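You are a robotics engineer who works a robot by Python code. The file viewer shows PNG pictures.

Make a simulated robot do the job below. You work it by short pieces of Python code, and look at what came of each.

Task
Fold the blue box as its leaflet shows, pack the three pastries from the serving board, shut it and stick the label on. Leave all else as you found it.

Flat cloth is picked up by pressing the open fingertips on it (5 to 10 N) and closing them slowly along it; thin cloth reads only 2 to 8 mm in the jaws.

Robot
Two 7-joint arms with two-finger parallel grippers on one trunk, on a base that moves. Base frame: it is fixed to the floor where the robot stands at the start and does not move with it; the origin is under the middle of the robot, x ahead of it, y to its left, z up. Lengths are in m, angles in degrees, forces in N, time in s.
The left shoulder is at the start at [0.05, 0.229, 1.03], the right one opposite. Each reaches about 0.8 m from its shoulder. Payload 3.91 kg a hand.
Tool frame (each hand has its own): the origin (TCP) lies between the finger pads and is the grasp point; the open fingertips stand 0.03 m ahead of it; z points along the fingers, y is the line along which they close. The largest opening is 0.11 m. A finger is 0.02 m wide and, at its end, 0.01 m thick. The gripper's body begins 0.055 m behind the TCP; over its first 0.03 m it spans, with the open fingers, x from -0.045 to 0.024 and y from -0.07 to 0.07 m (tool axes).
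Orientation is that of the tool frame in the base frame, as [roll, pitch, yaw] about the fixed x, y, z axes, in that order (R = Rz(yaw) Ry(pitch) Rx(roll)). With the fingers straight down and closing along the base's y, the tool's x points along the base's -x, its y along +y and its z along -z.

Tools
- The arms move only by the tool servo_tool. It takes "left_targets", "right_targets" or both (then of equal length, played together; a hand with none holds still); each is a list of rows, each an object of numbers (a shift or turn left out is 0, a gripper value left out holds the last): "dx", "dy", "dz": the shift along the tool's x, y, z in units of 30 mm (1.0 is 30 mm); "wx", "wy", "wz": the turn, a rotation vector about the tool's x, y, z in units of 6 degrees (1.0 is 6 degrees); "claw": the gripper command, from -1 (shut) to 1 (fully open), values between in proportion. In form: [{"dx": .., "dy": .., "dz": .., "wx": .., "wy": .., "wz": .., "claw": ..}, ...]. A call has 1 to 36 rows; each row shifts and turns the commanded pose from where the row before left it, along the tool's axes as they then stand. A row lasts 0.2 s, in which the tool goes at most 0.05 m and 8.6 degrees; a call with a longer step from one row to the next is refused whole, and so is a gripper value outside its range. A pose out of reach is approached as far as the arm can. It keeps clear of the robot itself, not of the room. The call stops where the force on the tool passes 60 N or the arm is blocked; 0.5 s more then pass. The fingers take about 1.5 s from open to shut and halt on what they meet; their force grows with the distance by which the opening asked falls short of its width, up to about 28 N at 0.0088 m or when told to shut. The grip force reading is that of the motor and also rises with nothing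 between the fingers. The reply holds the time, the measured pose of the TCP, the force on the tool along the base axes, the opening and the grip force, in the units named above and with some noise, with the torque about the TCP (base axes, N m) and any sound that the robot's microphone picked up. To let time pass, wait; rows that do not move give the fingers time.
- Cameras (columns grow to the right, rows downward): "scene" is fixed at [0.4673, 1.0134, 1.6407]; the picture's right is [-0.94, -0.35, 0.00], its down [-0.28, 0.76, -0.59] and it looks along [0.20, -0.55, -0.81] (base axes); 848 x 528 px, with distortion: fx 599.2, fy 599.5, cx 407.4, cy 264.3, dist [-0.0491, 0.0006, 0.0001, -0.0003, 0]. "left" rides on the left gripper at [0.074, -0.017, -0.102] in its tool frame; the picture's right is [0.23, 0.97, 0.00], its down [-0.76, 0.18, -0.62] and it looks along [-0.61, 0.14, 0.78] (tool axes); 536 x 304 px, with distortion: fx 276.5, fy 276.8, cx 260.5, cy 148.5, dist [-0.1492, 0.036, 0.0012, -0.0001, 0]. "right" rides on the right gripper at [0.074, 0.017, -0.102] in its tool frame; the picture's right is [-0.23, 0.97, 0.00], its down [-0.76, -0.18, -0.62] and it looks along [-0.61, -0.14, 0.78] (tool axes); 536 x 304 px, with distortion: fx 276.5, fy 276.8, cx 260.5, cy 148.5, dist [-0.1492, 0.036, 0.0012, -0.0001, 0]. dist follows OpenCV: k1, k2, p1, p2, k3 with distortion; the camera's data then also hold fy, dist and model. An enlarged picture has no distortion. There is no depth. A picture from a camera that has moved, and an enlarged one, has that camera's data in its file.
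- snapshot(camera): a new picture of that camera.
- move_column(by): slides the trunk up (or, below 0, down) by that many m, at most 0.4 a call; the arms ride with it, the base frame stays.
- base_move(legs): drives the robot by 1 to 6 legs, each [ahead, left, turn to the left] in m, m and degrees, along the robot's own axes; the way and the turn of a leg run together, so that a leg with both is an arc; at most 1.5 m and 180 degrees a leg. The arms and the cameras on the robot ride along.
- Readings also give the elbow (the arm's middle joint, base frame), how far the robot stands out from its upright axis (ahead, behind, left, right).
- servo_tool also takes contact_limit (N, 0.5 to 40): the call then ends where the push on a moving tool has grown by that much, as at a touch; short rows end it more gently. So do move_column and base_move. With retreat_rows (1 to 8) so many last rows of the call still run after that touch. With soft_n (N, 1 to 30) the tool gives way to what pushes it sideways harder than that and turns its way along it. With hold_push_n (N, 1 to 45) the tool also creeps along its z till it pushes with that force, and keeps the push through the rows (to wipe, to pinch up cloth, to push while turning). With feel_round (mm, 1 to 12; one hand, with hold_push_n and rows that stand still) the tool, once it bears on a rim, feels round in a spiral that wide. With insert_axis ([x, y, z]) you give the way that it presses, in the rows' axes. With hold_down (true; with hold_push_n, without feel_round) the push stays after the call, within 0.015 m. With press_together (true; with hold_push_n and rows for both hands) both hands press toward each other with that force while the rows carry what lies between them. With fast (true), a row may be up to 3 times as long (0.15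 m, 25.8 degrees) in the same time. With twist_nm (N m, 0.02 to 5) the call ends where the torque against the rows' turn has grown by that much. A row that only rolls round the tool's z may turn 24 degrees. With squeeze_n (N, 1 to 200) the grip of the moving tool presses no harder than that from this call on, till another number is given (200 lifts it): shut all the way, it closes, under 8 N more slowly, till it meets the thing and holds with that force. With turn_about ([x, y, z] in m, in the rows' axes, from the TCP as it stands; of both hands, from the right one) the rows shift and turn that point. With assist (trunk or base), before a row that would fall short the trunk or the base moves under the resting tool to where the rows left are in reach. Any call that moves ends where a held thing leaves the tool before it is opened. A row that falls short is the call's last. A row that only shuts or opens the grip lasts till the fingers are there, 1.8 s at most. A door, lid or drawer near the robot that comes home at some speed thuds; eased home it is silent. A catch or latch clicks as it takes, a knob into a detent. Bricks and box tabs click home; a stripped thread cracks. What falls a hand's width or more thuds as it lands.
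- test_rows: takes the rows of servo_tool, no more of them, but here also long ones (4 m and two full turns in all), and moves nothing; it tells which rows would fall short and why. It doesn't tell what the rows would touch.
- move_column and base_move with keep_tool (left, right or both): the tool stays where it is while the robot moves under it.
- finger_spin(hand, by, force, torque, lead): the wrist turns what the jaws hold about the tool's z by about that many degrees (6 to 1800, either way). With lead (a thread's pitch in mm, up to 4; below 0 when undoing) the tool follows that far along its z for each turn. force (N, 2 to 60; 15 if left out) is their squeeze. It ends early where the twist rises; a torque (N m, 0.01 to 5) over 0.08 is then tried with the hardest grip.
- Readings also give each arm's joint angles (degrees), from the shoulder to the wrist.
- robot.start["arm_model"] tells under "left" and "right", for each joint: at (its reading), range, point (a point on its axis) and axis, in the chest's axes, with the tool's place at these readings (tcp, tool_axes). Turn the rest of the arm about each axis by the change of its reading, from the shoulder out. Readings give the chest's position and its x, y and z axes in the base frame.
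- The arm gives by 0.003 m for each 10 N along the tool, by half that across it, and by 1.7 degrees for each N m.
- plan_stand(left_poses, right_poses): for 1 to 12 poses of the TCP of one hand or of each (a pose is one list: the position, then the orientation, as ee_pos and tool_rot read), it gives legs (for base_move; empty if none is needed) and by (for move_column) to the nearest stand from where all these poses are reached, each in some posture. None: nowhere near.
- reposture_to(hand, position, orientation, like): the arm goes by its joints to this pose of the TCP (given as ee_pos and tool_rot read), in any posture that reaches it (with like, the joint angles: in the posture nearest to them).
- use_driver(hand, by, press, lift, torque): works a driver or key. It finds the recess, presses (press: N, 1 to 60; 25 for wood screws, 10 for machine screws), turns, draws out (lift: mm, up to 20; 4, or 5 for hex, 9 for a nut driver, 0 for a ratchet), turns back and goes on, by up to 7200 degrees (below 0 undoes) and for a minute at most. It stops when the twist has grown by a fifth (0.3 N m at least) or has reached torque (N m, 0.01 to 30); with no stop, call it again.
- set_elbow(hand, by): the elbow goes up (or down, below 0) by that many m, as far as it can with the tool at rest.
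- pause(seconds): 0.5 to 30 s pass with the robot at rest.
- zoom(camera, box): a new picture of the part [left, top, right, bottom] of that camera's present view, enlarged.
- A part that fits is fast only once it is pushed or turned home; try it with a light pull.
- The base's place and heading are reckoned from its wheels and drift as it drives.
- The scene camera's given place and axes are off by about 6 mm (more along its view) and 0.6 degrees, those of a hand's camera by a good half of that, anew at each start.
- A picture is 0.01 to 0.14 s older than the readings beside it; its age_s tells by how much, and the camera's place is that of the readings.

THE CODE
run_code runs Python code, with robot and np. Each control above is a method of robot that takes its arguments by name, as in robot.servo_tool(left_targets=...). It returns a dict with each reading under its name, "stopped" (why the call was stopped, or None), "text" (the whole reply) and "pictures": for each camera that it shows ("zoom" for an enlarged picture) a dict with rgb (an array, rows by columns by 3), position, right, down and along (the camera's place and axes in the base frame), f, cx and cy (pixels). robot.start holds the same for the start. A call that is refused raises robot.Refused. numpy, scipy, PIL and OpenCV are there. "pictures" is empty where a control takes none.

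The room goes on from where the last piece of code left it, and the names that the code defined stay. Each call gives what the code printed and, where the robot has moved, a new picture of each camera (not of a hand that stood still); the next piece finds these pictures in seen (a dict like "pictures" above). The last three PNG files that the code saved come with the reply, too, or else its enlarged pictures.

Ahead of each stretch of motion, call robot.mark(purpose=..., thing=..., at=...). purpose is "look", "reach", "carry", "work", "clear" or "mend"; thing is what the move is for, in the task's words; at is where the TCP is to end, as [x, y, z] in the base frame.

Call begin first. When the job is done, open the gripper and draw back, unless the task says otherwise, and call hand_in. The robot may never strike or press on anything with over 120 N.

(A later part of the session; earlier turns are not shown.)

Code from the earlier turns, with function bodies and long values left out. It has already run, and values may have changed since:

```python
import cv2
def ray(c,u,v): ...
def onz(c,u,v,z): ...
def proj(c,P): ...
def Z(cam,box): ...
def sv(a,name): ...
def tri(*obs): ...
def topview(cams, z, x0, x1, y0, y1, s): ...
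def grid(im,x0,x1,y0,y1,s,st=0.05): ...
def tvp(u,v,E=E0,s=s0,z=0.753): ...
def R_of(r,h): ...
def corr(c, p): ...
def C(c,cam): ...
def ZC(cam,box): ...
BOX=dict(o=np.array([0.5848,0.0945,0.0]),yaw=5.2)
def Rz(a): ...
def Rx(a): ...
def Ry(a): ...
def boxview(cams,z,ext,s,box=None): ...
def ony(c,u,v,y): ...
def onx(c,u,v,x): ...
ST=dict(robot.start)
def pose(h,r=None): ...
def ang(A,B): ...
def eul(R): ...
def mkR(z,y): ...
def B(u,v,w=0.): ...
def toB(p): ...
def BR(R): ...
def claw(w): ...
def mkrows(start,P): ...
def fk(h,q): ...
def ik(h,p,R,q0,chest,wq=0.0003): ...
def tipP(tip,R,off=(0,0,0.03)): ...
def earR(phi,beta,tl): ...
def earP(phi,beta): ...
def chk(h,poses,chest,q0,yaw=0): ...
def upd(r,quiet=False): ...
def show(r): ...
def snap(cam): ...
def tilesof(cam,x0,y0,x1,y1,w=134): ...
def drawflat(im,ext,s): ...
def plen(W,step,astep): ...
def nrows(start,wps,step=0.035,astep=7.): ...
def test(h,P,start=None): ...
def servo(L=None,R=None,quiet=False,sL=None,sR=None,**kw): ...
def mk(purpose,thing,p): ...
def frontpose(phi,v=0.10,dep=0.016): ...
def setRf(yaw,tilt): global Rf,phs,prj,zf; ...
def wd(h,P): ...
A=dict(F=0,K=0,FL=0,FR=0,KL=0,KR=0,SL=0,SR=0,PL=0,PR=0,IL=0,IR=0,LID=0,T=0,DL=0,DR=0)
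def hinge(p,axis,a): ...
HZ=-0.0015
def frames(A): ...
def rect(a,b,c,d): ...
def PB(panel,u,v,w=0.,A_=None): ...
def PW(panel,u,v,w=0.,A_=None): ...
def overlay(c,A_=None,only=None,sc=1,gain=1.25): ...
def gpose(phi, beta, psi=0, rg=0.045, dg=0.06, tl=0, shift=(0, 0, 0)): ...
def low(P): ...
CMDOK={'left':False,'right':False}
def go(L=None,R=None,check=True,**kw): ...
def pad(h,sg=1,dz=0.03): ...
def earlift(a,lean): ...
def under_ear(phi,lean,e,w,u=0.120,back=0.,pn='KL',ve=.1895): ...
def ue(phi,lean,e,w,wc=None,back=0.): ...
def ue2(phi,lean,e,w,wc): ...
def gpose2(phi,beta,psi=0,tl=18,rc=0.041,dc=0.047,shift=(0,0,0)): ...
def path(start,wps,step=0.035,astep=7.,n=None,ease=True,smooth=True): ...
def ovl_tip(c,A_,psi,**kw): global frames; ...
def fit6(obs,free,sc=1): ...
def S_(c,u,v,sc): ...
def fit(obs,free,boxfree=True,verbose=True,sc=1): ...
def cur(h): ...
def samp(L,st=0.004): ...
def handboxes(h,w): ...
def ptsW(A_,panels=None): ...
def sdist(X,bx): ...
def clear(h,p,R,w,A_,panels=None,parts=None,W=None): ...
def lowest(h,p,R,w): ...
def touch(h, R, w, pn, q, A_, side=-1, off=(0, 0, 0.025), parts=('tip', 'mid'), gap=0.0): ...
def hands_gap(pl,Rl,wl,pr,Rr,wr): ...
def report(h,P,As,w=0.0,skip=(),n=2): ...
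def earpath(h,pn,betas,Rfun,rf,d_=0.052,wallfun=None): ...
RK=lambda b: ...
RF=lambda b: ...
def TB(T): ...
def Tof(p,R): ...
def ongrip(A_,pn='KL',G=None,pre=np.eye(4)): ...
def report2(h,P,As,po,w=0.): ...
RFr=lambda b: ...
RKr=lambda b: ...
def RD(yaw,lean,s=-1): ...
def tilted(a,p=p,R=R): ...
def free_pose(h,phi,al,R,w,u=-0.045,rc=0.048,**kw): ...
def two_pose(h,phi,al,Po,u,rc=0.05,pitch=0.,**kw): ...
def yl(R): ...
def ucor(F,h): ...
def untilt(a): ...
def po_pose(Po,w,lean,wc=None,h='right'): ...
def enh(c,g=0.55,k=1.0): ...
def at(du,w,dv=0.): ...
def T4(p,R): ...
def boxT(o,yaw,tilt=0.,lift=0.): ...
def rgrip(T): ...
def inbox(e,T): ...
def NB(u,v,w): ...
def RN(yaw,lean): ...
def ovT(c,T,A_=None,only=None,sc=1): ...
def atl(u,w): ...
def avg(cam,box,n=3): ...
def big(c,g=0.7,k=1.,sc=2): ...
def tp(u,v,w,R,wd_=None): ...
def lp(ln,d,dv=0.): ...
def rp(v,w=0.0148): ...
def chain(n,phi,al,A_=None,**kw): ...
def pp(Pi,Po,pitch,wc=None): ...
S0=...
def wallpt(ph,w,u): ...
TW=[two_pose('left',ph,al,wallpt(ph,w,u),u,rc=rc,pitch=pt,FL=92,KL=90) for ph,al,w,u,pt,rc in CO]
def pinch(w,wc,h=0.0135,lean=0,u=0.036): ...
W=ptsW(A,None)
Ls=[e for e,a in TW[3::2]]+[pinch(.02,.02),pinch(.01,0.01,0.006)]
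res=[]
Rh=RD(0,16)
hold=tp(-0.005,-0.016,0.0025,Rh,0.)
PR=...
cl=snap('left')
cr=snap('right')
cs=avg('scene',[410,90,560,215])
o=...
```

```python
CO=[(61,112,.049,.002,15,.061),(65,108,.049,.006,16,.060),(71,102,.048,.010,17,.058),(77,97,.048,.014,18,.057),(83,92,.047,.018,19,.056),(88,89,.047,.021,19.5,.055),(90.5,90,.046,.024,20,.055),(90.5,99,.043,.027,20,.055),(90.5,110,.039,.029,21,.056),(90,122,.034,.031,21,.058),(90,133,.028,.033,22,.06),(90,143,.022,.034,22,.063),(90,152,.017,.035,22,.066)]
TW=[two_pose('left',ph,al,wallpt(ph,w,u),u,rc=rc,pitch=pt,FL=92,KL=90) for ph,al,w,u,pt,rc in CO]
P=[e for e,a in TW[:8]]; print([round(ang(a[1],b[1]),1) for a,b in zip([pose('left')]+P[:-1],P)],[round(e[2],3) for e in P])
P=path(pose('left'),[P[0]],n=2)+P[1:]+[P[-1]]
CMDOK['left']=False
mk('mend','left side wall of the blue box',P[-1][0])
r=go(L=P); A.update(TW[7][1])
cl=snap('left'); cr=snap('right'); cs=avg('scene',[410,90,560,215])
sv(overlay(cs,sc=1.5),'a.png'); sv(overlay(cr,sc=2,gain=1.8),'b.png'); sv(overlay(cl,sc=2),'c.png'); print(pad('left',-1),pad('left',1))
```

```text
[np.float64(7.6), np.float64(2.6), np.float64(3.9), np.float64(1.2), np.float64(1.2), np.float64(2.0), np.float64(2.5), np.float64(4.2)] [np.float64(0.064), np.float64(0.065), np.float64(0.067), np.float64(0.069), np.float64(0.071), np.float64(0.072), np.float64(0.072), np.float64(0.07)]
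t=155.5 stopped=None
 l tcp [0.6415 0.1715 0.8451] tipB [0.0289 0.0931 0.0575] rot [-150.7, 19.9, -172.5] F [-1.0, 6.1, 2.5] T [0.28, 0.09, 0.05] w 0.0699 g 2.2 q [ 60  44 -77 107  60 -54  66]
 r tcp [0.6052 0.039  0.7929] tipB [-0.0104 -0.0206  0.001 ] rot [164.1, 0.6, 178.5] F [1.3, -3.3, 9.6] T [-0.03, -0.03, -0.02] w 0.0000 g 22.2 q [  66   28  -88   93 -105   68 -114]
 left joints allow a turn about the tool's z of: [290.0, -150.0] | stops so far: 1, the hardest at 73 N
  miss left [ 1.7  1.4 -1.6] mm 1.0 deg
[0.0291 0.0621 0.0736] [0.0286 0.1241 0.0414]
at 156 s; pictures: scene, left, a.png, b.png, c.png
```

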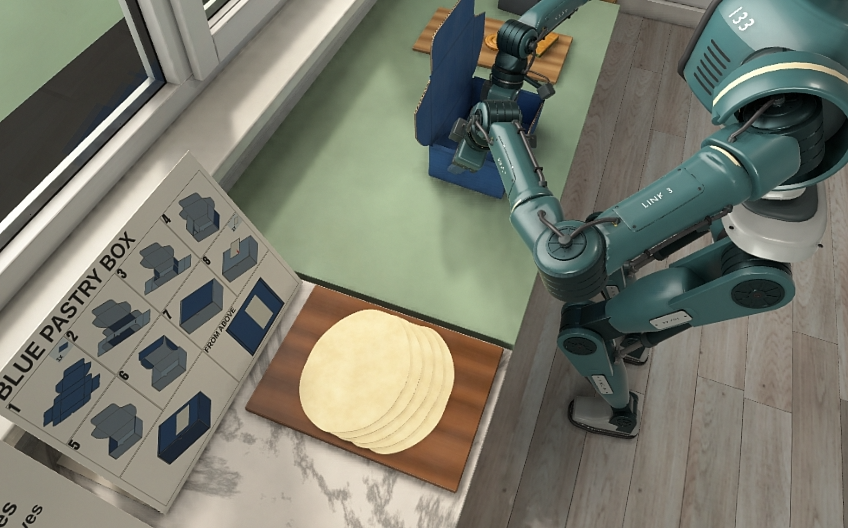

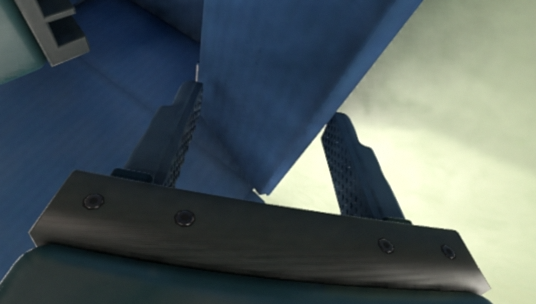

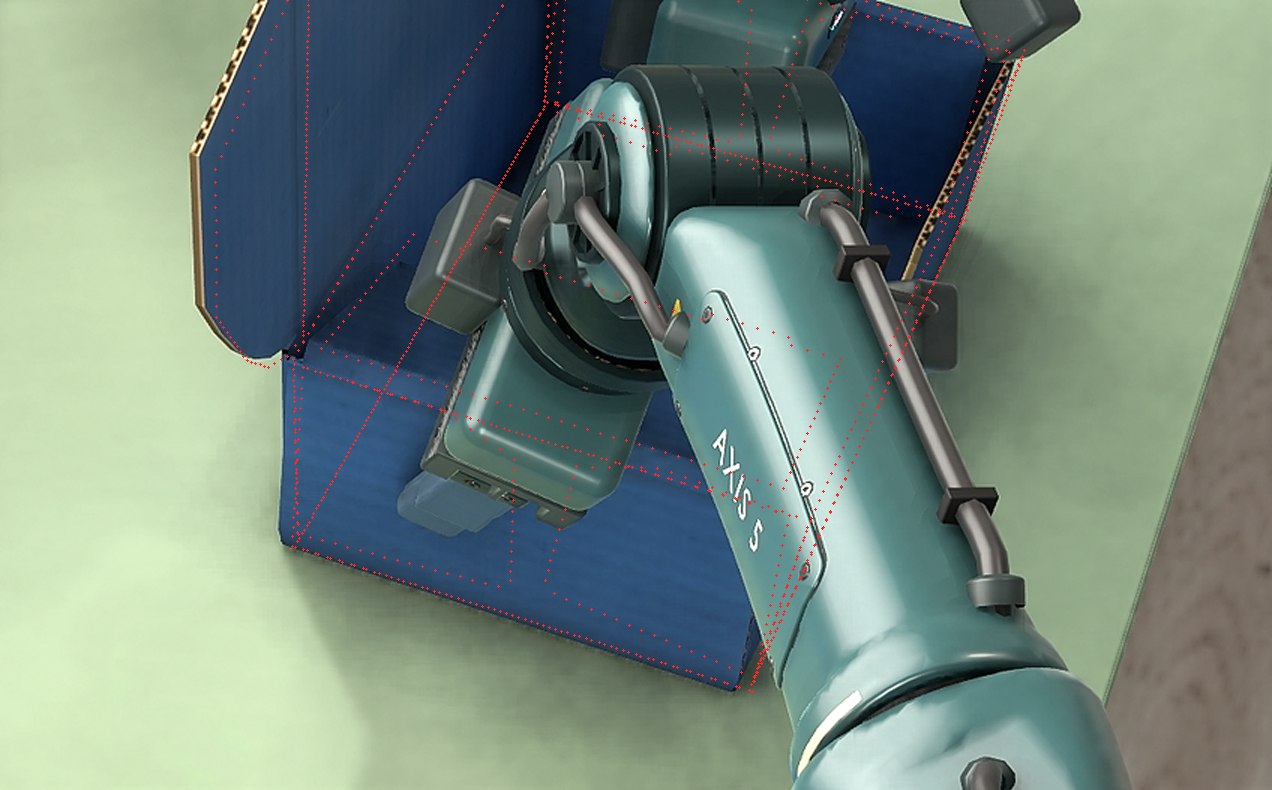

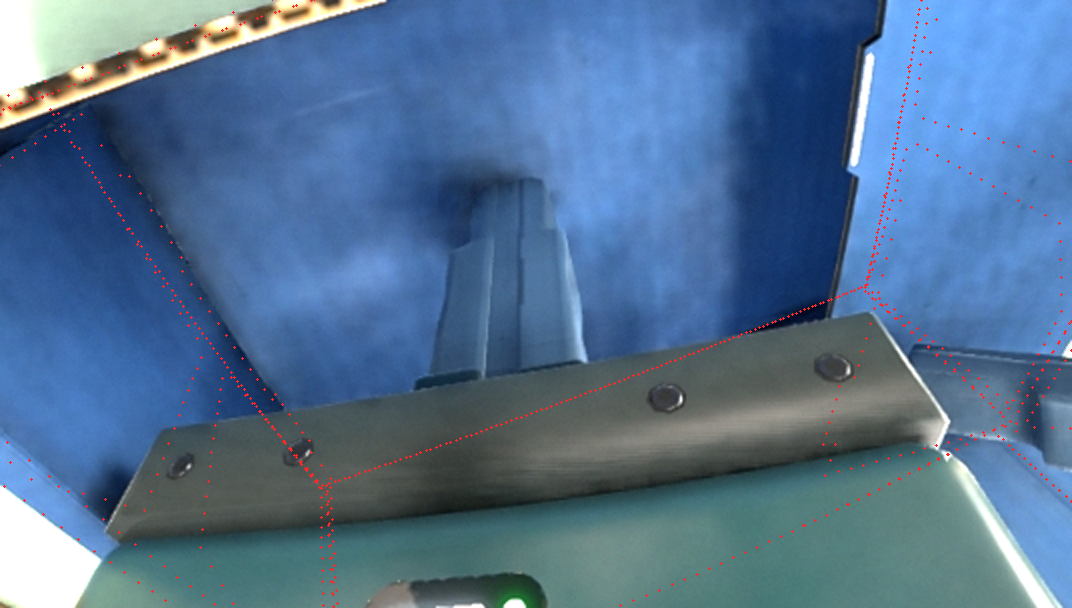

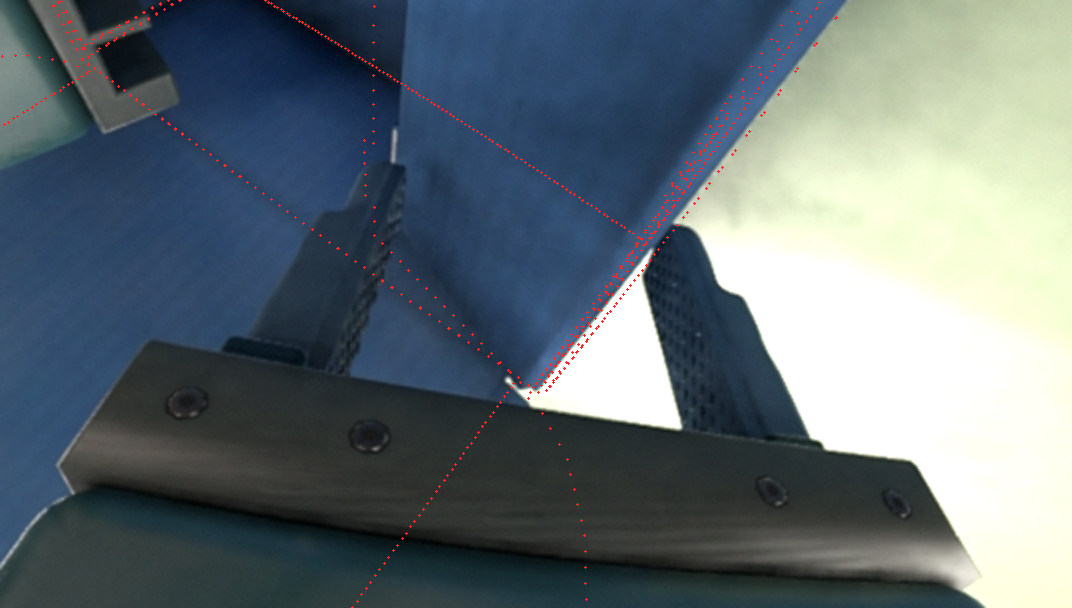

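```python
o=[S_(cs,*p,1.5)+(pn,q) for p,pn,q in [((282,358),'SL',(.078,.1975,-.002)),((281,542),'base',(.078,.1215,-.002)),((737,690),'base',(-.078,.1215,-.002)),((1012,62),'F',(-.154,-.118,HZ))][:3]]
o+=[S_(cl,*p,2)+(pn,q) for p,pn,q in [((543,390),'SL',(.078,.1975,-.002)),((399,120),'IL',(.026,.279,-.003))]]
o+=[S_(cr,*p,2)+(pn,q) for p,pn,q in [((881,36),'IL',(-.055,.279,-.003)),((858,177),'IL',(-.026,.279,-.003)),((90,105),'base',(-.071,-.112,0.001))]]
fit(o,['SL','IL'])
print(pad('left',-1),pad('left',1)); print(clear('left',*pose('left'),0.0699,A)[:4])
sv(overlay(cs,sc=1.5),'a.png'); sv(overlay(cr,sc=2,gain=1.8),'b.png')
```

```text
box [0.6186 0.0669 0.    ] -4.87 {'SL': 91.6, 'IL': 72.3} res mm [ 4.1  0.1  0.4 -0.   0.4  1.2 -2.  -0.4  2.8  1.5 -0.   1.5  0.2  0.1 -0.2 -0.1]
[0.0267 0.0627 0.0736] [0.025  0.1248 0.0414]
[(np.float64(0.0024), 'SL', 'tip+'), (np.float64(0.004), 'KL', 'tip+'), (np.float64(0.0083), 'IL', 'tip-'), (np.float64(0.0116), 'SL', 'mid+')]
at 156 s; pictures: a.png, b.png
```

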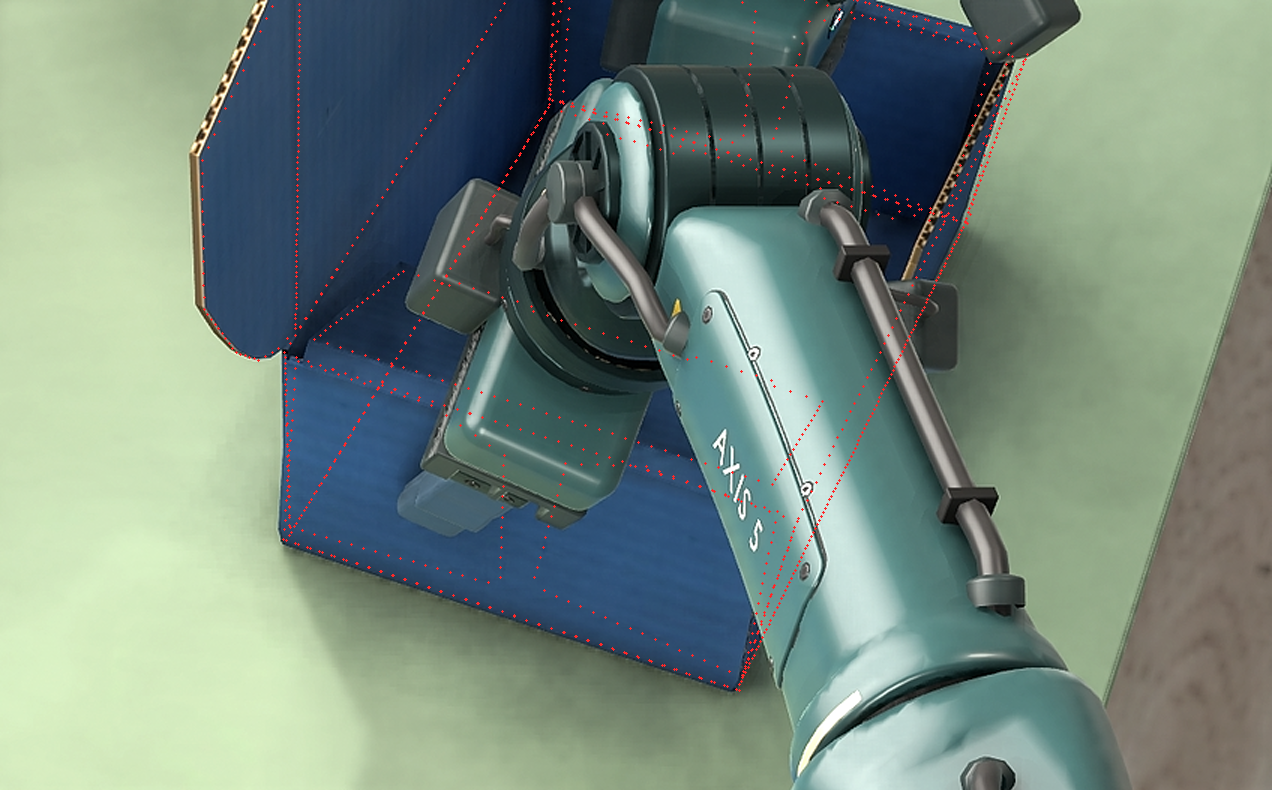

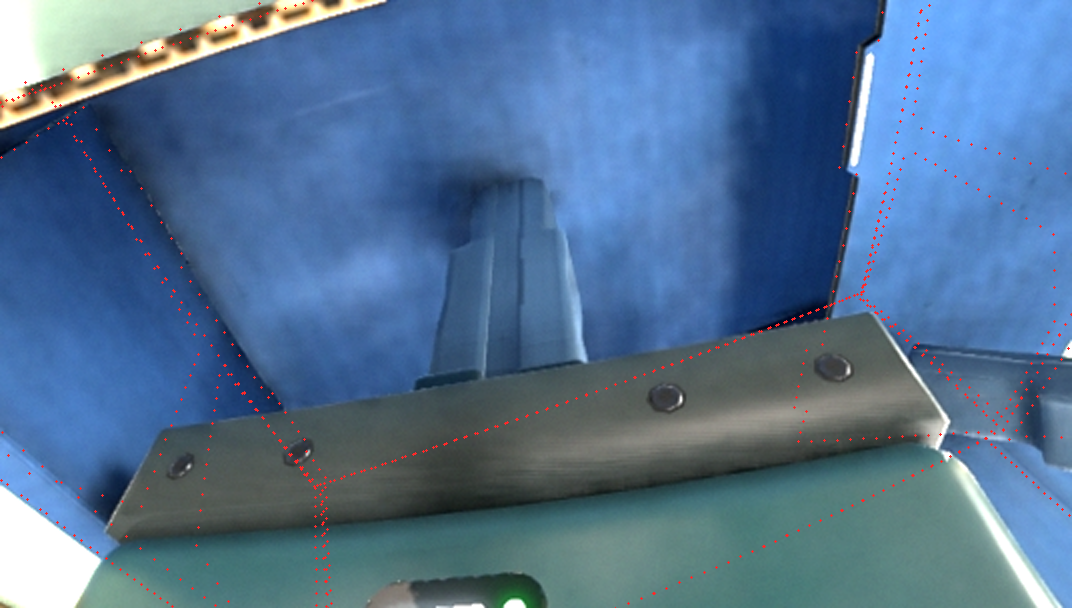

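```python
BOX['o']=BOX['o']+Rz(BOX['yaw'])@np.array([0,0.0015,0])
CO=[(90,110,.039,.028,21,.056),(90,122,.034,.030,21,.058),(90,133,.028,.032,22,.06),(90,143,.022,.033,22,.063),(90,152,.017,.034,22,.066)]
TW=[two_pose('left',ph,al,wallpt(ph,w,u),u,rc=rc,pitch=pt,FL=92,KL=90) for ph,al,w,u,pt,rc in CO]
P=[e for e,a in TW]+[pinch(.035,.034,.015,3,.035),pinch(.028,.024,.014,1,.035),pinch(.022,.014,.0135,0,.035),pinch(.017,.005,.0135,0,.035),pinch(.013,0.,.0135,0,.035),pinch(.0105,0.,.0135,0,.035),pinch(.0105,0.,.0135,0,.035)]
print([round(ang(a[1],b[1]),1) for a,b in zip([cur('left')]+P[:-1],P)], min(hands_gap(*e,*pose('right'),0.)[0] for e in P))
mk('work','left inner wall of the blue box',P[-1][0])
r=go(L=P); A.update(SL=90,PL=65,IL=115,FL=90,KL=90)
cr=snap('right'); q=proj(cr,[B(-0.04,0.112,0),B(0.04,0.112,0)]); print(q)
z=avg('right',[q[0][0]-45,max(0,q[0][1]-30),q[0][0]+45,max(0,q[0][1]-30)+56],4); sv(big(z,.6,1.6),'b.png')
cs=avg('scene',[430,130,520,200]); sv(big(cs,.8,1.1,1.3),'a.png')
```

```text
[np.float64(5.5), np.float64(5.2), np.float64(3.7), np.float64(3.7), np.float64(3.3), np.float64(4.1), np.float64(2.0), np.float64(1.0), np.float64(0.0), np.float64(0.0), np.float64(0.0), np.float64(0.0)] 0.036
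t=158.0 stopped=None
 l tcp [0.6535 0.1802 0.8042] tipB [0.0366 0.1146 0.0134] rot [179.6, 22.3, 175.1] F [-2.0, 1.1, 5.2] T [-0.16, 0.0, -0.02] w 0.0089 g 28.3 q [ 66  32 -88  99  47 -74  68]
 r tcp [0.6048 0.0385 0.7929] tipB [-0.0115 -0.0227  0.001 ] rot [164.1, 0.5, 178.5] F [1.1, -3.3, 10.1] T [-0.08, -0.08, 0.01] w 0.0000 g 21.8 q [  66   28  -88   93 -105   68 -114]
 left joints allow a turn about the tool's z of: [270.0, -160.0] | stops so far: 1, the hardest at 73 N
  miss left [ 1.1 -2.7  0.1] mm 0.5 deg
[[454.3476   7.6879]
 [433.9137 113.7574]]
at 158 s; pictures: scene, left, b.png, a.png
```

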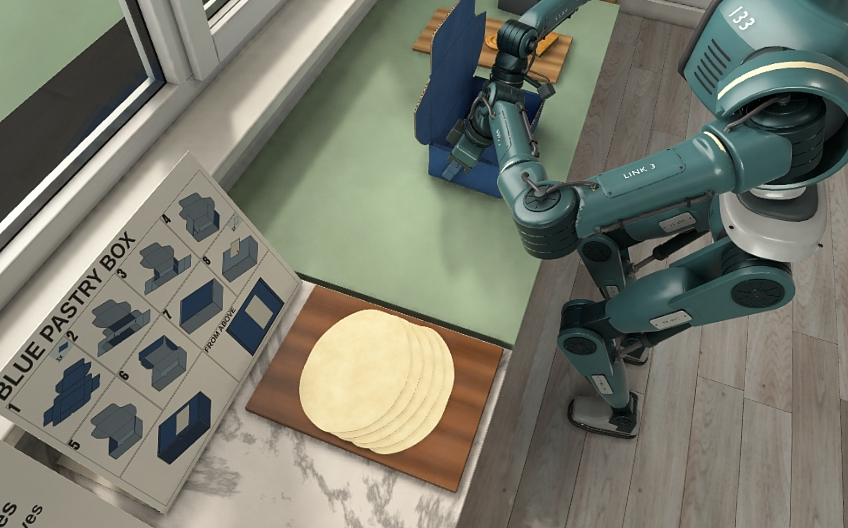

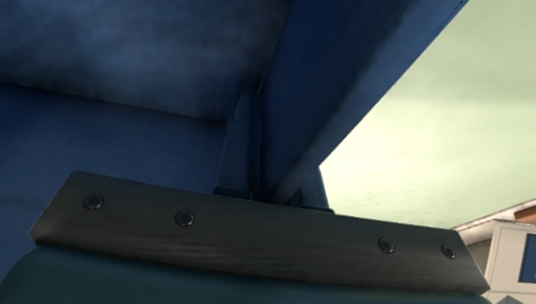

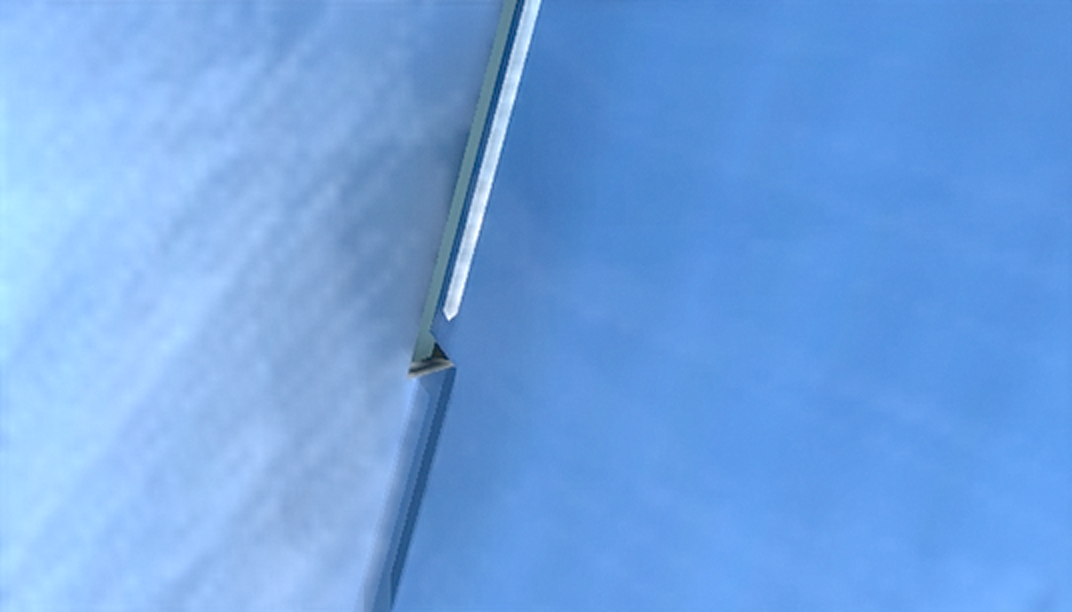

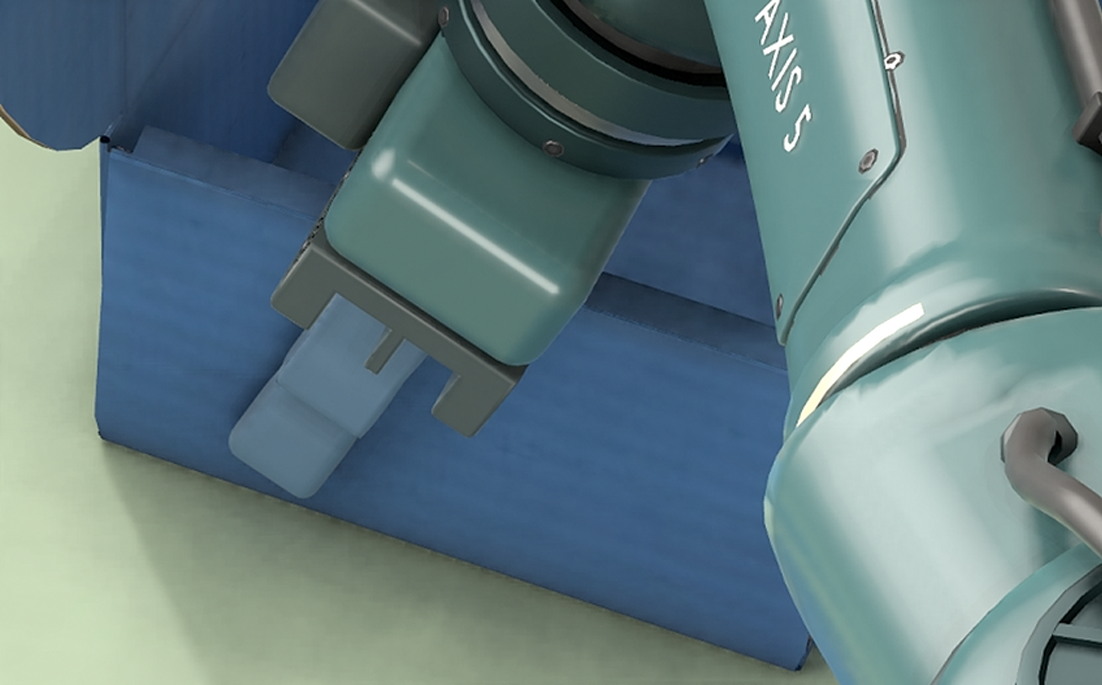

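```python
p,R=pose('left'); CMDOK['left']=False; p=p-[0,0,0.002]
P=[(p-[0,0,d],R,0.) for d in (0.002,0.006,0.010,0.013,0.016,0.018,0.018)]
mk('work','top of the left side wall of the blue box',p-[0,0,0.005])
r=servo(L=P,sL=(p,R),squeeze_n=16); CMDOK['left']=True
cr=snap('right'); q=proj(cr,[B(-0.04,0.112,0),B(0.04,0.112,0)])
z=avg('right',[q[0][0]-45,max(0,q[0][1]-30),q[0][0]+45,max(0,q[0][1]-30)+56],4); sv(big(z,.6,1.6),'b.png')
```

```text
t=159.5 stopped=None
 l tcp [0.655  0.1811 0.7982] tipB [0.0382 0.1156 0.0075] rot [179.6, 22.8, 175.0] F [-2.9, 3.0, 27.1] T [0.03, 0.28, -0.14] w 0.0094 g 16.8 q [ 65  32 -88  98  46 -73  68]
 r tcp [0.6063 0.0389 0.793 ] tipB [-0.0099 -0.0222  0.0012] rot [164.1, 0.8, 178.5] F [1.9, -4.3, 9.0] T [-0.12, -0.05, -0.02] w 0.0000 g 21.8 q [  66   28  -88   93 -105   67 -114]
 left joints allow a turn about the tool's z of: [270.0, -160.0] | heard: click, click | stops so far: 1, the hardest at 73 N
  miss left [ 1.5  0.9 14. ] mm 0.5 deg
at 160 s; pictures: scene, left, b.png
```

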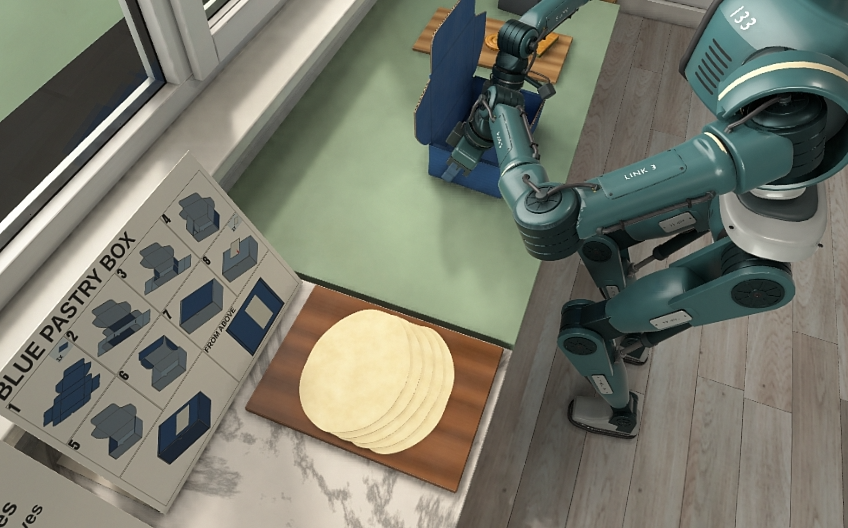

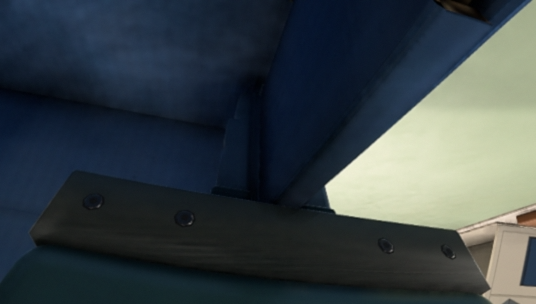

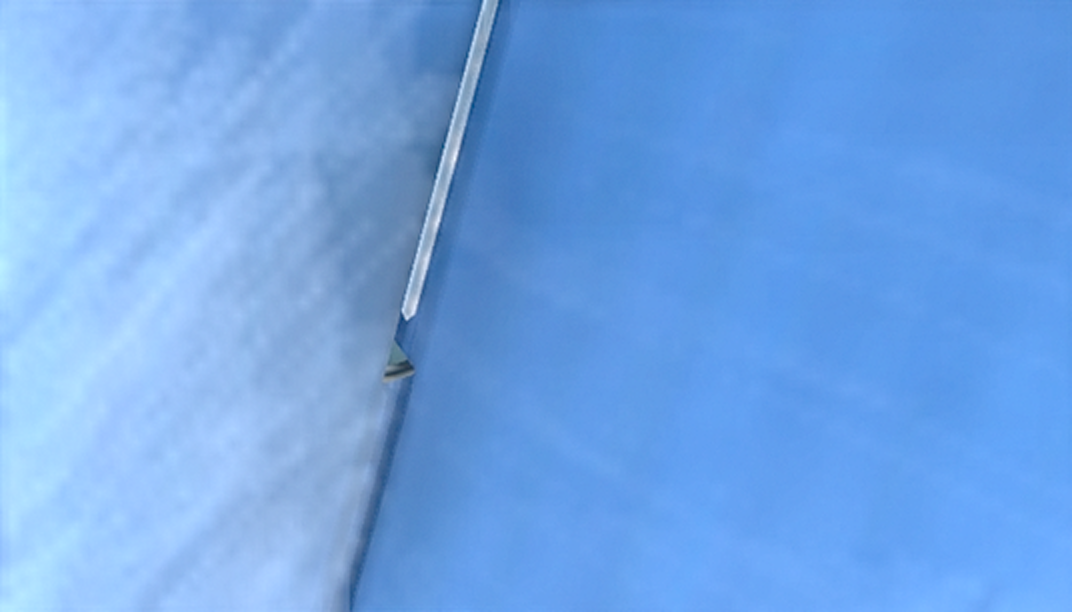

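```python
A.update(SL=90,PL=85,IL=95)
cb=avg('scene',[400,0,600,100]); sv(cv2.resize(cb['rgb'],None,fx=1.5,fy=1.5,interpolation=cv2.INTER_CUBIC),'a.png')
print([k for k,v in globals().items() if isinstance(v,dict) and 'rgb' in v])
c0s=C(robot.start['pictures']['scene'],'scene'); print(c0s['rgb'].shape)
sv(cv2.resize(np.asarray(c0s['rgb'])[0:100,400:600],None,fx=6,fy=6,interpolation=cv2.INTER_CUBIC),'b.png')
```

```text
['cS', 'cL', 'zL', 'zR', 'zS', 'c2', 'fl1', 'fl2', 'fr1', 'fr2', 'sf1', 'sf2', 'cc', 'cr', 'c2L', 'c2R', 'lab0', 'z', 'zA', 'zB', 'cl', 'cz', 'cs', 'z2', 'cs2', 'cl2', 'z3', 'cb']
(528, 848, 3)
at 160 s; pictures: a.png, b.png
```

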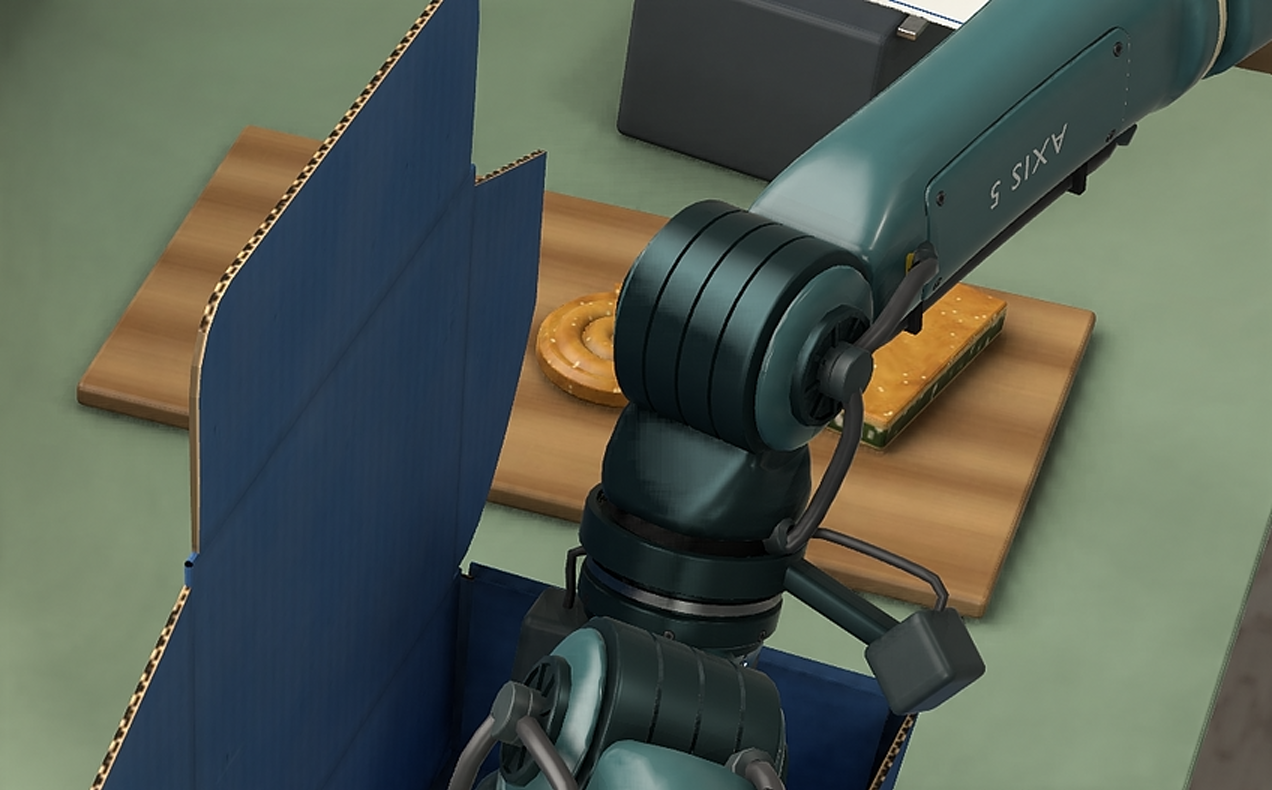

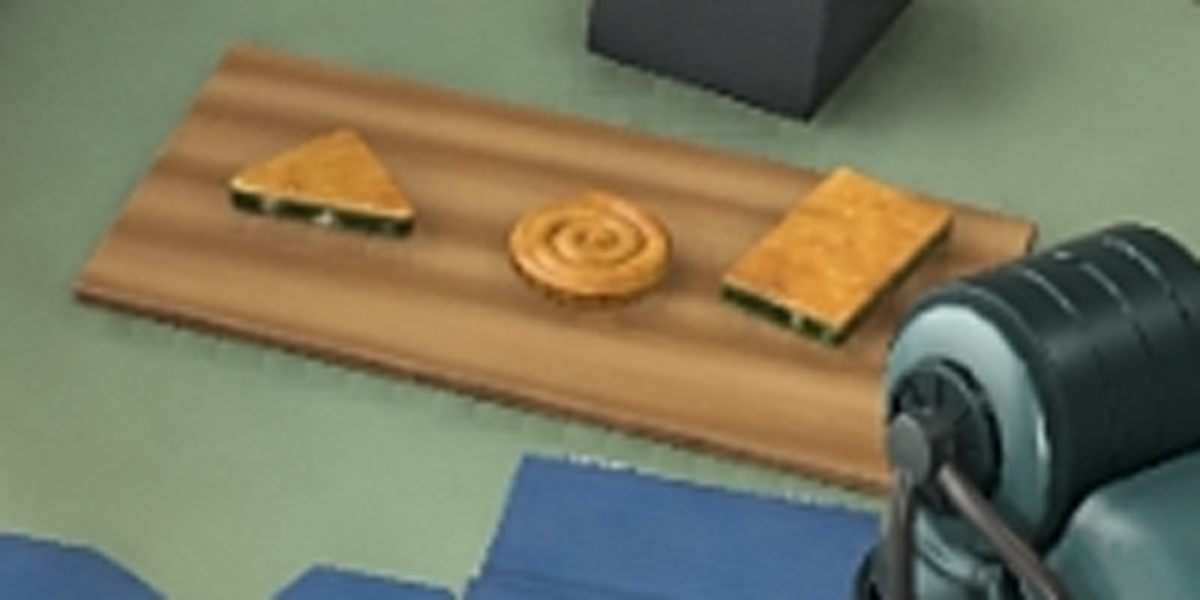

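```python
def s0(u,v): return ((u+.5)/6-.5+400,(v+.5)/6-.5)
def zb(u,v): return ((u+.5)/1.5-.5,(v+.5)/1.5-.5)
# board thickness from the near-left corner (bottom on the table)
def vert(c,pb,pt,zb_):
    b=onz(c,*pb,zb_); zs=np.arange(zb_,zb_+0.15,0.0002); q=proj(c,[[b[0],b[1],z] for z in zs]); return b.round(4),round(zs[np.argmin(np.linalg.norm(q-np.array(pt),axis=1))],4)
print('board',vert(cb,zb(80,403),zb(80,385),0.76),vert(cb,zb(982,618),zb(984,600),0.76))
ZB=0.771
print('slice',vert(cb,zb(884,449),zb(886,428),ZB))
print('tri',vert(c0s,s0(410,240),s0(412,215),ZB),vert(c0s,s0(232,210),s0(232,185),ZB))
print('slice top',[onz(c0s,*s0(*p),0.785).round(3) for p in((721,279),(836,322),(955,207),(843,166))])
print('tri top',[onz(c0s,*s0(*p),0.785).round(3) for p in((228,184),(416,216),(346,124))])
print('spiral',[onz(c0s,*s0(*p),0.781).round(3) for p in((508,243),(671,248),(590,190),(590,300))])
print('board',[onz(c0s,*s0(*p),ZB).round(3) for p in((75,285),(232,45),(1035,222))],onz(cb,*zb(984,600),ZB).round(3))
print('dispenser',[onz(cb,*zb(*p),0.76).round(3) for p in((617,130),)],onz(c0s,*s0(805,122),0.76).round(3))
```

```text
board (array([ 0.8799, -0.2125,  0.76  ]), np.float64(0.768)) (array([ 0.5217, -0.2034,  0.76  ]), np.float64(0.7678))
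slice (array([ 0.5766, -0.2767,  0.771 ]), np.float64(0.78))
tri (array([ 0.761 , -0.2878,  0.771 ]), np.float64(0.7826)) (array([ 0.8367, -0.2822,  0.771 ]), np.float64(0.7826))
slice top [array([ 0.631, -0.286,  0.785]), array([ 0.581, -0.274,  0.785]), array([ 0.551, -0.371,  0.785]), array([ 0.601, -0.384,  0.785])]
tri top [array([ 0.838, -0.279,  0.785]), array([ 0.759, -0.284,  0.785]), array([ 0.805, -0.339,  0.785])]
spiral [array([ 0.719, -0.285,  0.781]), array([ 0.656, -0.306,  0.781]), array([ 0.697, -0.334,  0.781]), array([ 0.678, -0.259,  0.781])]
board [array([ 0.88 , -0.209,  0.771]), array([ 0.875, -0.402,  0.771]), array([ 0.519, -0.395,  0.771])] [ 0.522 -0.199  0.771]
dispenser [array([ 0.731, -0.473,  0.76 ])] [ 0.628 -0.452  0.76 ]
at 160 s; pictures: none, as the robot has not moved
```

```python
def pgrip(pn,q,zd,xs,A_,wc=None):
    # tips at flat point q of panel pn, fingers along zd (flat u,v), camera side xs (+1: x = z turned left in the flat plane)
    T=frames(A_)[pn]; z=np.array([zd[0],zd[1],0.]); z/=np.linalg.norm(z); x=np.array([-z[1],z[0],0])*xs; y=np.cross(z,x)
    R=BR(T[:3,:3]@np.stack([x,y,z],1)); return (PW(pn,q[0],q[1],HZ,A_=A_)-R[:,2]*0.0298,R,wc)
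chest=np.array(ST['chest position']); A.update(LID=2,T=0,DL=0,DR=0)
def ikseq(h,P,q0,pre=6):
    q=np.array(q0,float); out=[]
    for e in P:
        q,er,a=ik(h,e[0],e[1],q,chest); out.append((q.copy(),er,a))
    return out
def showik(h,P,q0,start):
    lead=path(start,[P[0]],step=.05,astep=15,ease=False); o=ikseq(h,lead+P[1:],q0)[len(lead)-1:]
    for (q,er,a),e in list(zip(o,P))[::max(1,len(P)//4)]+[(o[-1],P[-1])]: print('   ',np.round(q).astype(int),'err %.0f mm %.0f deg'%(er,a),'cam',e[1][:,0].round(1),'z',e[1][:,2].round(1))
    return o[-1][0]
qL=np.array(ST['left_joint angles']); qR=np.array(ST['right_joint angles'])
for xs in(1,-1):
    P=[pgrip('T',(.3445,.085),(0,-1),xs,dict(A,T=t)) for t in np.linspace(0,155,13)]
    print('left tuck xs',xs); q=showik('left',P,qL,pose('left'))
for h,s,q0 in(('left',1,qL),('right',-1,qR)):
  for xs in(1,-1):
    pn='DL' if s>0 else 'DR'
    P=[pgrip(pn,(.2545,s*.15),(-1,-s),xs*s,dict(A,T=85,**{pn:b},LID=l)) for b,l in [(b,2) for b in np.linspace(0,100,9)]+[(100,l) for l in(12,22,32,42)]]
    print(h,'flap xs',xs); showik(h,P,q0,pose(h))
```

```text
left tuck xs 1
    [ 56  28 -43  63 138 -77 101] err 0 mm 0 deg cam [ 0. -0.  1.] z [-0.1 -1.   0. ]
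    [ 49  29 -35  71 133 -76  66] err 0 mm 0 deg cam [-0.6  0.1  0.8] z [-0.1 -1.   0. ]
    [ 43  28 -29  74 127 -78  28] err 0 mm 0 deg cam [-1.   0.1  0.2] z [-0.1 -1.   0. ]
    [ 40  24 -24  71 122 -82 -13] err 0 mm 0 deg cam [-0.9  0.1 -0.4] z [-0.1 -1.   0. ]
    [ 42  19 -21  62 117 -86 -55] err 0 mm 0 deg cam [-0.4  0.  -0.9] z [-0.1 -1.   0. ]
    [ 42  19 -21  62 117 -86 -55] err 0 mm 0 deg cam [-0.4  0.  -0.9] z [-0.1 -1.   0. ]
left tuck xs -1
    [ 56  28 -41  63 137 -77 -78] err 0 mm 0 deg cam [-0.  0. -1.] z [-0.1 -1.   0. ]
    [  49   29  -34   71  132  -76 -113] err 0 mm 0 deg cam [ 0.6 -0.1 -0.8] z [-0.1 -1.   0. ]
    [  42   27  -28   74  126  -78 -151] err 0 mm 0 deg cam [ 1.  -0.1 -0.2] z [-0.1 -1.   0. ]
    [  34    3    7   80   90 -100 -172] err 16 mm 10 deg cam [ 0.9 -0.1  0.4] z [-0.1 -1.   0. ]
    [ 74  36 -97  62   4  69 -85] err 0 mm 0 deg cam [ 0.4 -0.   0.9] z [-0.1 -1.   0. ]
    [ 74  36 -97  62   4  69 -85] err 0 mm 0 deg cam [ 0.4 -0.   0.9] z [-0.1 -1.   0. ]
left flap xs 1
    [ 68  33 -55  66 106 -86 112] err 0 mm 0 deg cam [-0.  -0.7  0.7] z [-0.1 -0.7 -0.7]
    [ 58  49 -54 103  82 -61 168] err 0 mm 0 deg cam [ 0.4 -0.6  0.7] z [ 0.4 -0.6 -0.7]
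    [  24   -9   -9  120    2 -103  172] err 0 mm 0 deg cam [ 0.7 -0.2  0.7] z [ 0.6 -0.2 -0.7]
    [  7 -23 -14 127 -23 -82 172] err 14 mm 11 deg cam [0.6 0.1 0.8] z [ 0.8  0.1 -0.6]
    [-25 -23 -15 125 -13 -18 172] err 5 mm 5 deg cam [0.1 0.1 1. ] z [ 1.   0.  -0.1]
    [-25 -23 -15 125 -13 -18 172] err 5 mm 5 deg cam [0.1 0.1 1. ] z [ 1.   0.  -0.1]
left flap xs -1
    [ 72  36 -65  66 113 -82 -69] err 0 mm 0 deg cam [ 0.   0.7 -0.7] z [-0.1 -0.7 -0.7]
    [ 67  52 -67 103  87 -54 -12] err 0 mm 0 deg cam [-0.4  0.6 -0.7] z [ 0.4 -0.6 -0.7]
    [ 64  43 -67 120  42 -75  53] err 0 mm 0 deg cam [-0.7  0.2 -0.7] z [ 0.6 -0.2 -0.7]
    [ 62  31 -76 124  15 -98  83] err 0 mm 0 deg cam [-0.6 -0.1 -0.8] z [ 0.8  0.1 -0.6]
    [ 51  33 -99 123 -37 -97 102] err 0 mm 0 deg cam [-0.1 -0.1 -1. ] z [ 1.   0.  -0.1]
    [ 51  33 -99 123 -37 -97 102] err 0 mm 0 deg cam [-0.1 -0.1 -1. ] z [ 1.   0.  -0.1]
right flap xs 1
    [ 71  49 -67  81 -65  72 -60] err 0 mm 0 deg cam [0.1 0.7 0.7] z [ 0.   0.7 -0.7]
    [  68   61  -70  114 -101   50    4] err 0 mm 0 deg cam [0.5 0.5 0.7] z [ 0.5  0.5 -0.7]
    [  66   47  -70  126 -141   81   65] err 0 mm 0 deg cam [0.7 0.1 0.7] z [ 0.7  0.1 -0.7]
    [  65   31  -80  126 -164  108   93] err 0 mm 0 deg cam [ 0.6 -0.2  0.8] z [ 0.8 -0.2 -0.6]
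    [  99   -4 -147  124 -155  115  166] err 2 mm 2 deg cam [ 0.1 -0.1  1. ] z [ 1.  -0.2 -0.1]
    [  99   -4 -147  124 -155  115  166] err 2 mm 2 deg cam [ 0.1 -0.1  1. ] z [ 1.  -0.2 -0.1]
right flap xs -1
    [ 122   46 -147  111 -109    2 -172] err 34 mm 29 deg cam [-0.1 -0.7 -0.7] z [ 0.   0.7 -0.7]
    [ 116   56 -129  114  -88   25 -172] err 0 mm 0 deg cam [-0.5 -0.5 -0.7] z [ 0.5  0.5 -0.7]
    [ 105   46 -114  126 -135   63  -94] err 0 mm 0 deg cam [-0.7 -0.1 -0.7] z [ 0.7  0.1 -0.7]
    [  99   27 -114  126 -143   93  -59] err 0 mm 0 deg cam [-0.6  0.2 -0.8] z [ 0.8 -0.2 -0.6]
    [  99   -4 -147  124 -155  115  -14] err 2 mm 2 deg cam [-0.1  0.1 -1. ] z [ 1.  -0.2 -0.1]
    [  99   -4 -147  124 -155  115  -14] err 2 mm 2 deg cam [-0.1  0.1 -1. ] z [ 1.  -0.2 -0.1]
at 160 s; pictures: none, as the robot has not moved
```

```python
BOX_now={'o':BOX['o'].copy(),'yaw':BOX['yaw']}
g=np.radians(33)
for bx,dz in((0.62,0),(0.66,0),(0.68,0),(0.66,-0.08)):
    BOX.update(o=np.array([bx,0.08,0.]),yaw=0.); chest=np.array(ST['chest position'])+[0,0,dz]; print('== box x',bx,'trunk',dz)
    P=[pgrip('T',(.3445,.085),(0,-1),1,dict(A,T=t)) for t in np.linspace(0,160,9)]
    lead=path(pose('left'),[P[0]],step=.05,astep=15,ease=False); o=ikseq('left',lead+P[1:],qL)[len(lead)-1:]
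    print(' L tuck',[(np.round(q).astype(int).tolist(),round(e)) for q,e,a in (o[0],o[-1])])
    for h,s,q0,xs in(('left',1,o[-1][0],-1),('right',-1,qR,1)):
        pn='DL' if s>0 else 'DR'
        P=[pgrip(pn,(.2545,s*.1615),(-np.cos(g),-s*np.sin(g)),xs*s,dict(A,T=85,**{pn:b},LID=l)) for b,l in [(b,2) for b in np.linspace(0,96,7)]+[(96,l) for l in(14,26,39)]]
        lead=path(pose(h),[P[0]],step=.05,astep=15,ease=False); o2=ikseq(h,lead+P[1:],q0)[len(lead)-1:]
        print(' ',h,[(np.round(q).astype(int).tolist(),round(e)) for q,e,a in (o2[0],o2[6],o2[-1])])
BOX.update(o=BOX_now['o'].copy(),yaw=BOX_now['yaw']); chest=np.array(ST['chest position'])
```

```text
== box x 0.62 trunk 0
 L tuck [([53, 34, -42, 71, 139, -70, 103], 0), ([37, 22, -19, 69, 117, -82, -58], 0)]
  left [([56, 25, -26, 75, 74, -106, -58], 0), ([50, 19, -45, 115, 26, -115, 58], 0), ([32, 33, -72, 131, -26, -93, 78], 0)]
  right [([77, 41, -71, 75, -73, 82, -59], 0), ([77, 33, -76, 115, -129, 97, 81], 0), ([102, 11, -140, 131, -164, 100, 148], 0)]
== box x 0.66 trunk 0
 L tuck [([59, 27, -41, 55, 136, -77, 100], 0), ([46, 18, -21, 53, 117, -86, -63], 0)]
  left [([63, 20, -27, 60, 70, -105, -66], 0), ([44, 7, -33, 106, 12, -114, 41], 0), ([19, 24, -52, 125, -28, -81, 63], 0)]
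  right [([79, 33, -71, 60, -74, 85, -65], 0), ([78, 31, -77, 106, -129, 93, 76], 0), ([104, 13, -141, 125, -164, 92, 146], 0)]
== box x 0.68 trunk 0
 L tuck [([62, 23, -40, 45, 135, -81, 97], 0), ([52, 16, -22, 43, 117, -88, -67], 0)]
  left [([67, 18, -27, 50, 68, -104, -70], 0), ([46, 6, -32, 101, 11, -112, 39], 0), ([19, 22, -49, 122, -27, -78, 61], 0)]
  right [([81, 29, -71, 50, -74, 86, -70], 0), ([79, 29, -78, 101, -128, 90, 73], 0), ([104, 13, -141, 122, -164, 88, 145], 0)]
== box x 0.66 trunk -0.08
 L tuck [([65, 28, -40, 59, 136, -76, 110], 0), ([50, 20, -18, 62, 116, -84, -51], 0)]
  left [([72, 21, -29, 58, 75, -110, -61], 0), ([67, 19, -48, 104, 40, -115, 59], 0), ([50, 32, -70, 132, -8, -99, 78], 0)]
  right [([88, 32, -70, 58, -71, 91, -62], 0), ([92, 31, -80, 104, -116, 94, 76], 0), ([98, 30, -117, 132, -164, 96, 120], 0)]
at 160 s; pictures: none, as the robot has not moved
```

```python
def tuckP(t,v=.085,wc=None,l=2): return pgrip('T',(.3445,v),(0,-1),1,dict(A,T=t,LID=l),wc)
def flapP(b,l,wc=None,back=0.,g=np.radians(32)): return pgrip('DL',(.2545+back*np.cos(g),.1615+back*np.sin(g)),(-np.cos(g),-np.sin(g)),-1,dict(A,T=85,DL=b,LID=l),wc)
pl,Rl=pose('left')
seq=[(pl-Rl[:,2]*0.085,Rl),tuckP(0,.16),tuckP(0),tuckP(50),tuckP(100),tuckP(160),tuckP(90),tuckP(90,.15),flapP(0,2,back=.05),flapP(0,2)]+[flapP(b,2) for b in(24,48,72,96)]+[flapP(96,l) for l in(14,26,39)]+[flapP(96,39,back=.05)]
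for dz in(0,0.08,-0.08):
    t=robot.test_rows(left_targets=mkrows((pl,Rl),[(e[0]-[0,0,dz],e[1]) if i else e[:2] for i,e in enumerate(seq[:10])])); print(dz,t['text'])
    t=robot.test_rows(left_targets=mkrows((pl,Rl),[(e[0]-[0,0,dz],e[1]) if i else e[:2] for i,e in enumerate(seq[:1]+seq[8:])])); print(dz,t['text'])
print(wd('left',seq))
```

```text
0 every row is in reach
0 every row is in reach
0.08 every row is in reach
0.08 every row is in reach
-0.08 every row is in reach
-0.08 left hand would fall short: row 11 (row 11: joint 4 at its end (1 is at the shoulder); short by 0.014 m and 0.0 degrees; the last pose is in reach with the trunk moved by 0.05 m; with assist the robot looks for a place from which the rows are in reach)
[0.375 0.56  0.541 0.515 0.514 0.547 0.512 0.528 0.536 0.529 0.46  0.4   0.367 0.374 0.323 0.292 0.289 0.247]
at 160 s; pictures: scene
```

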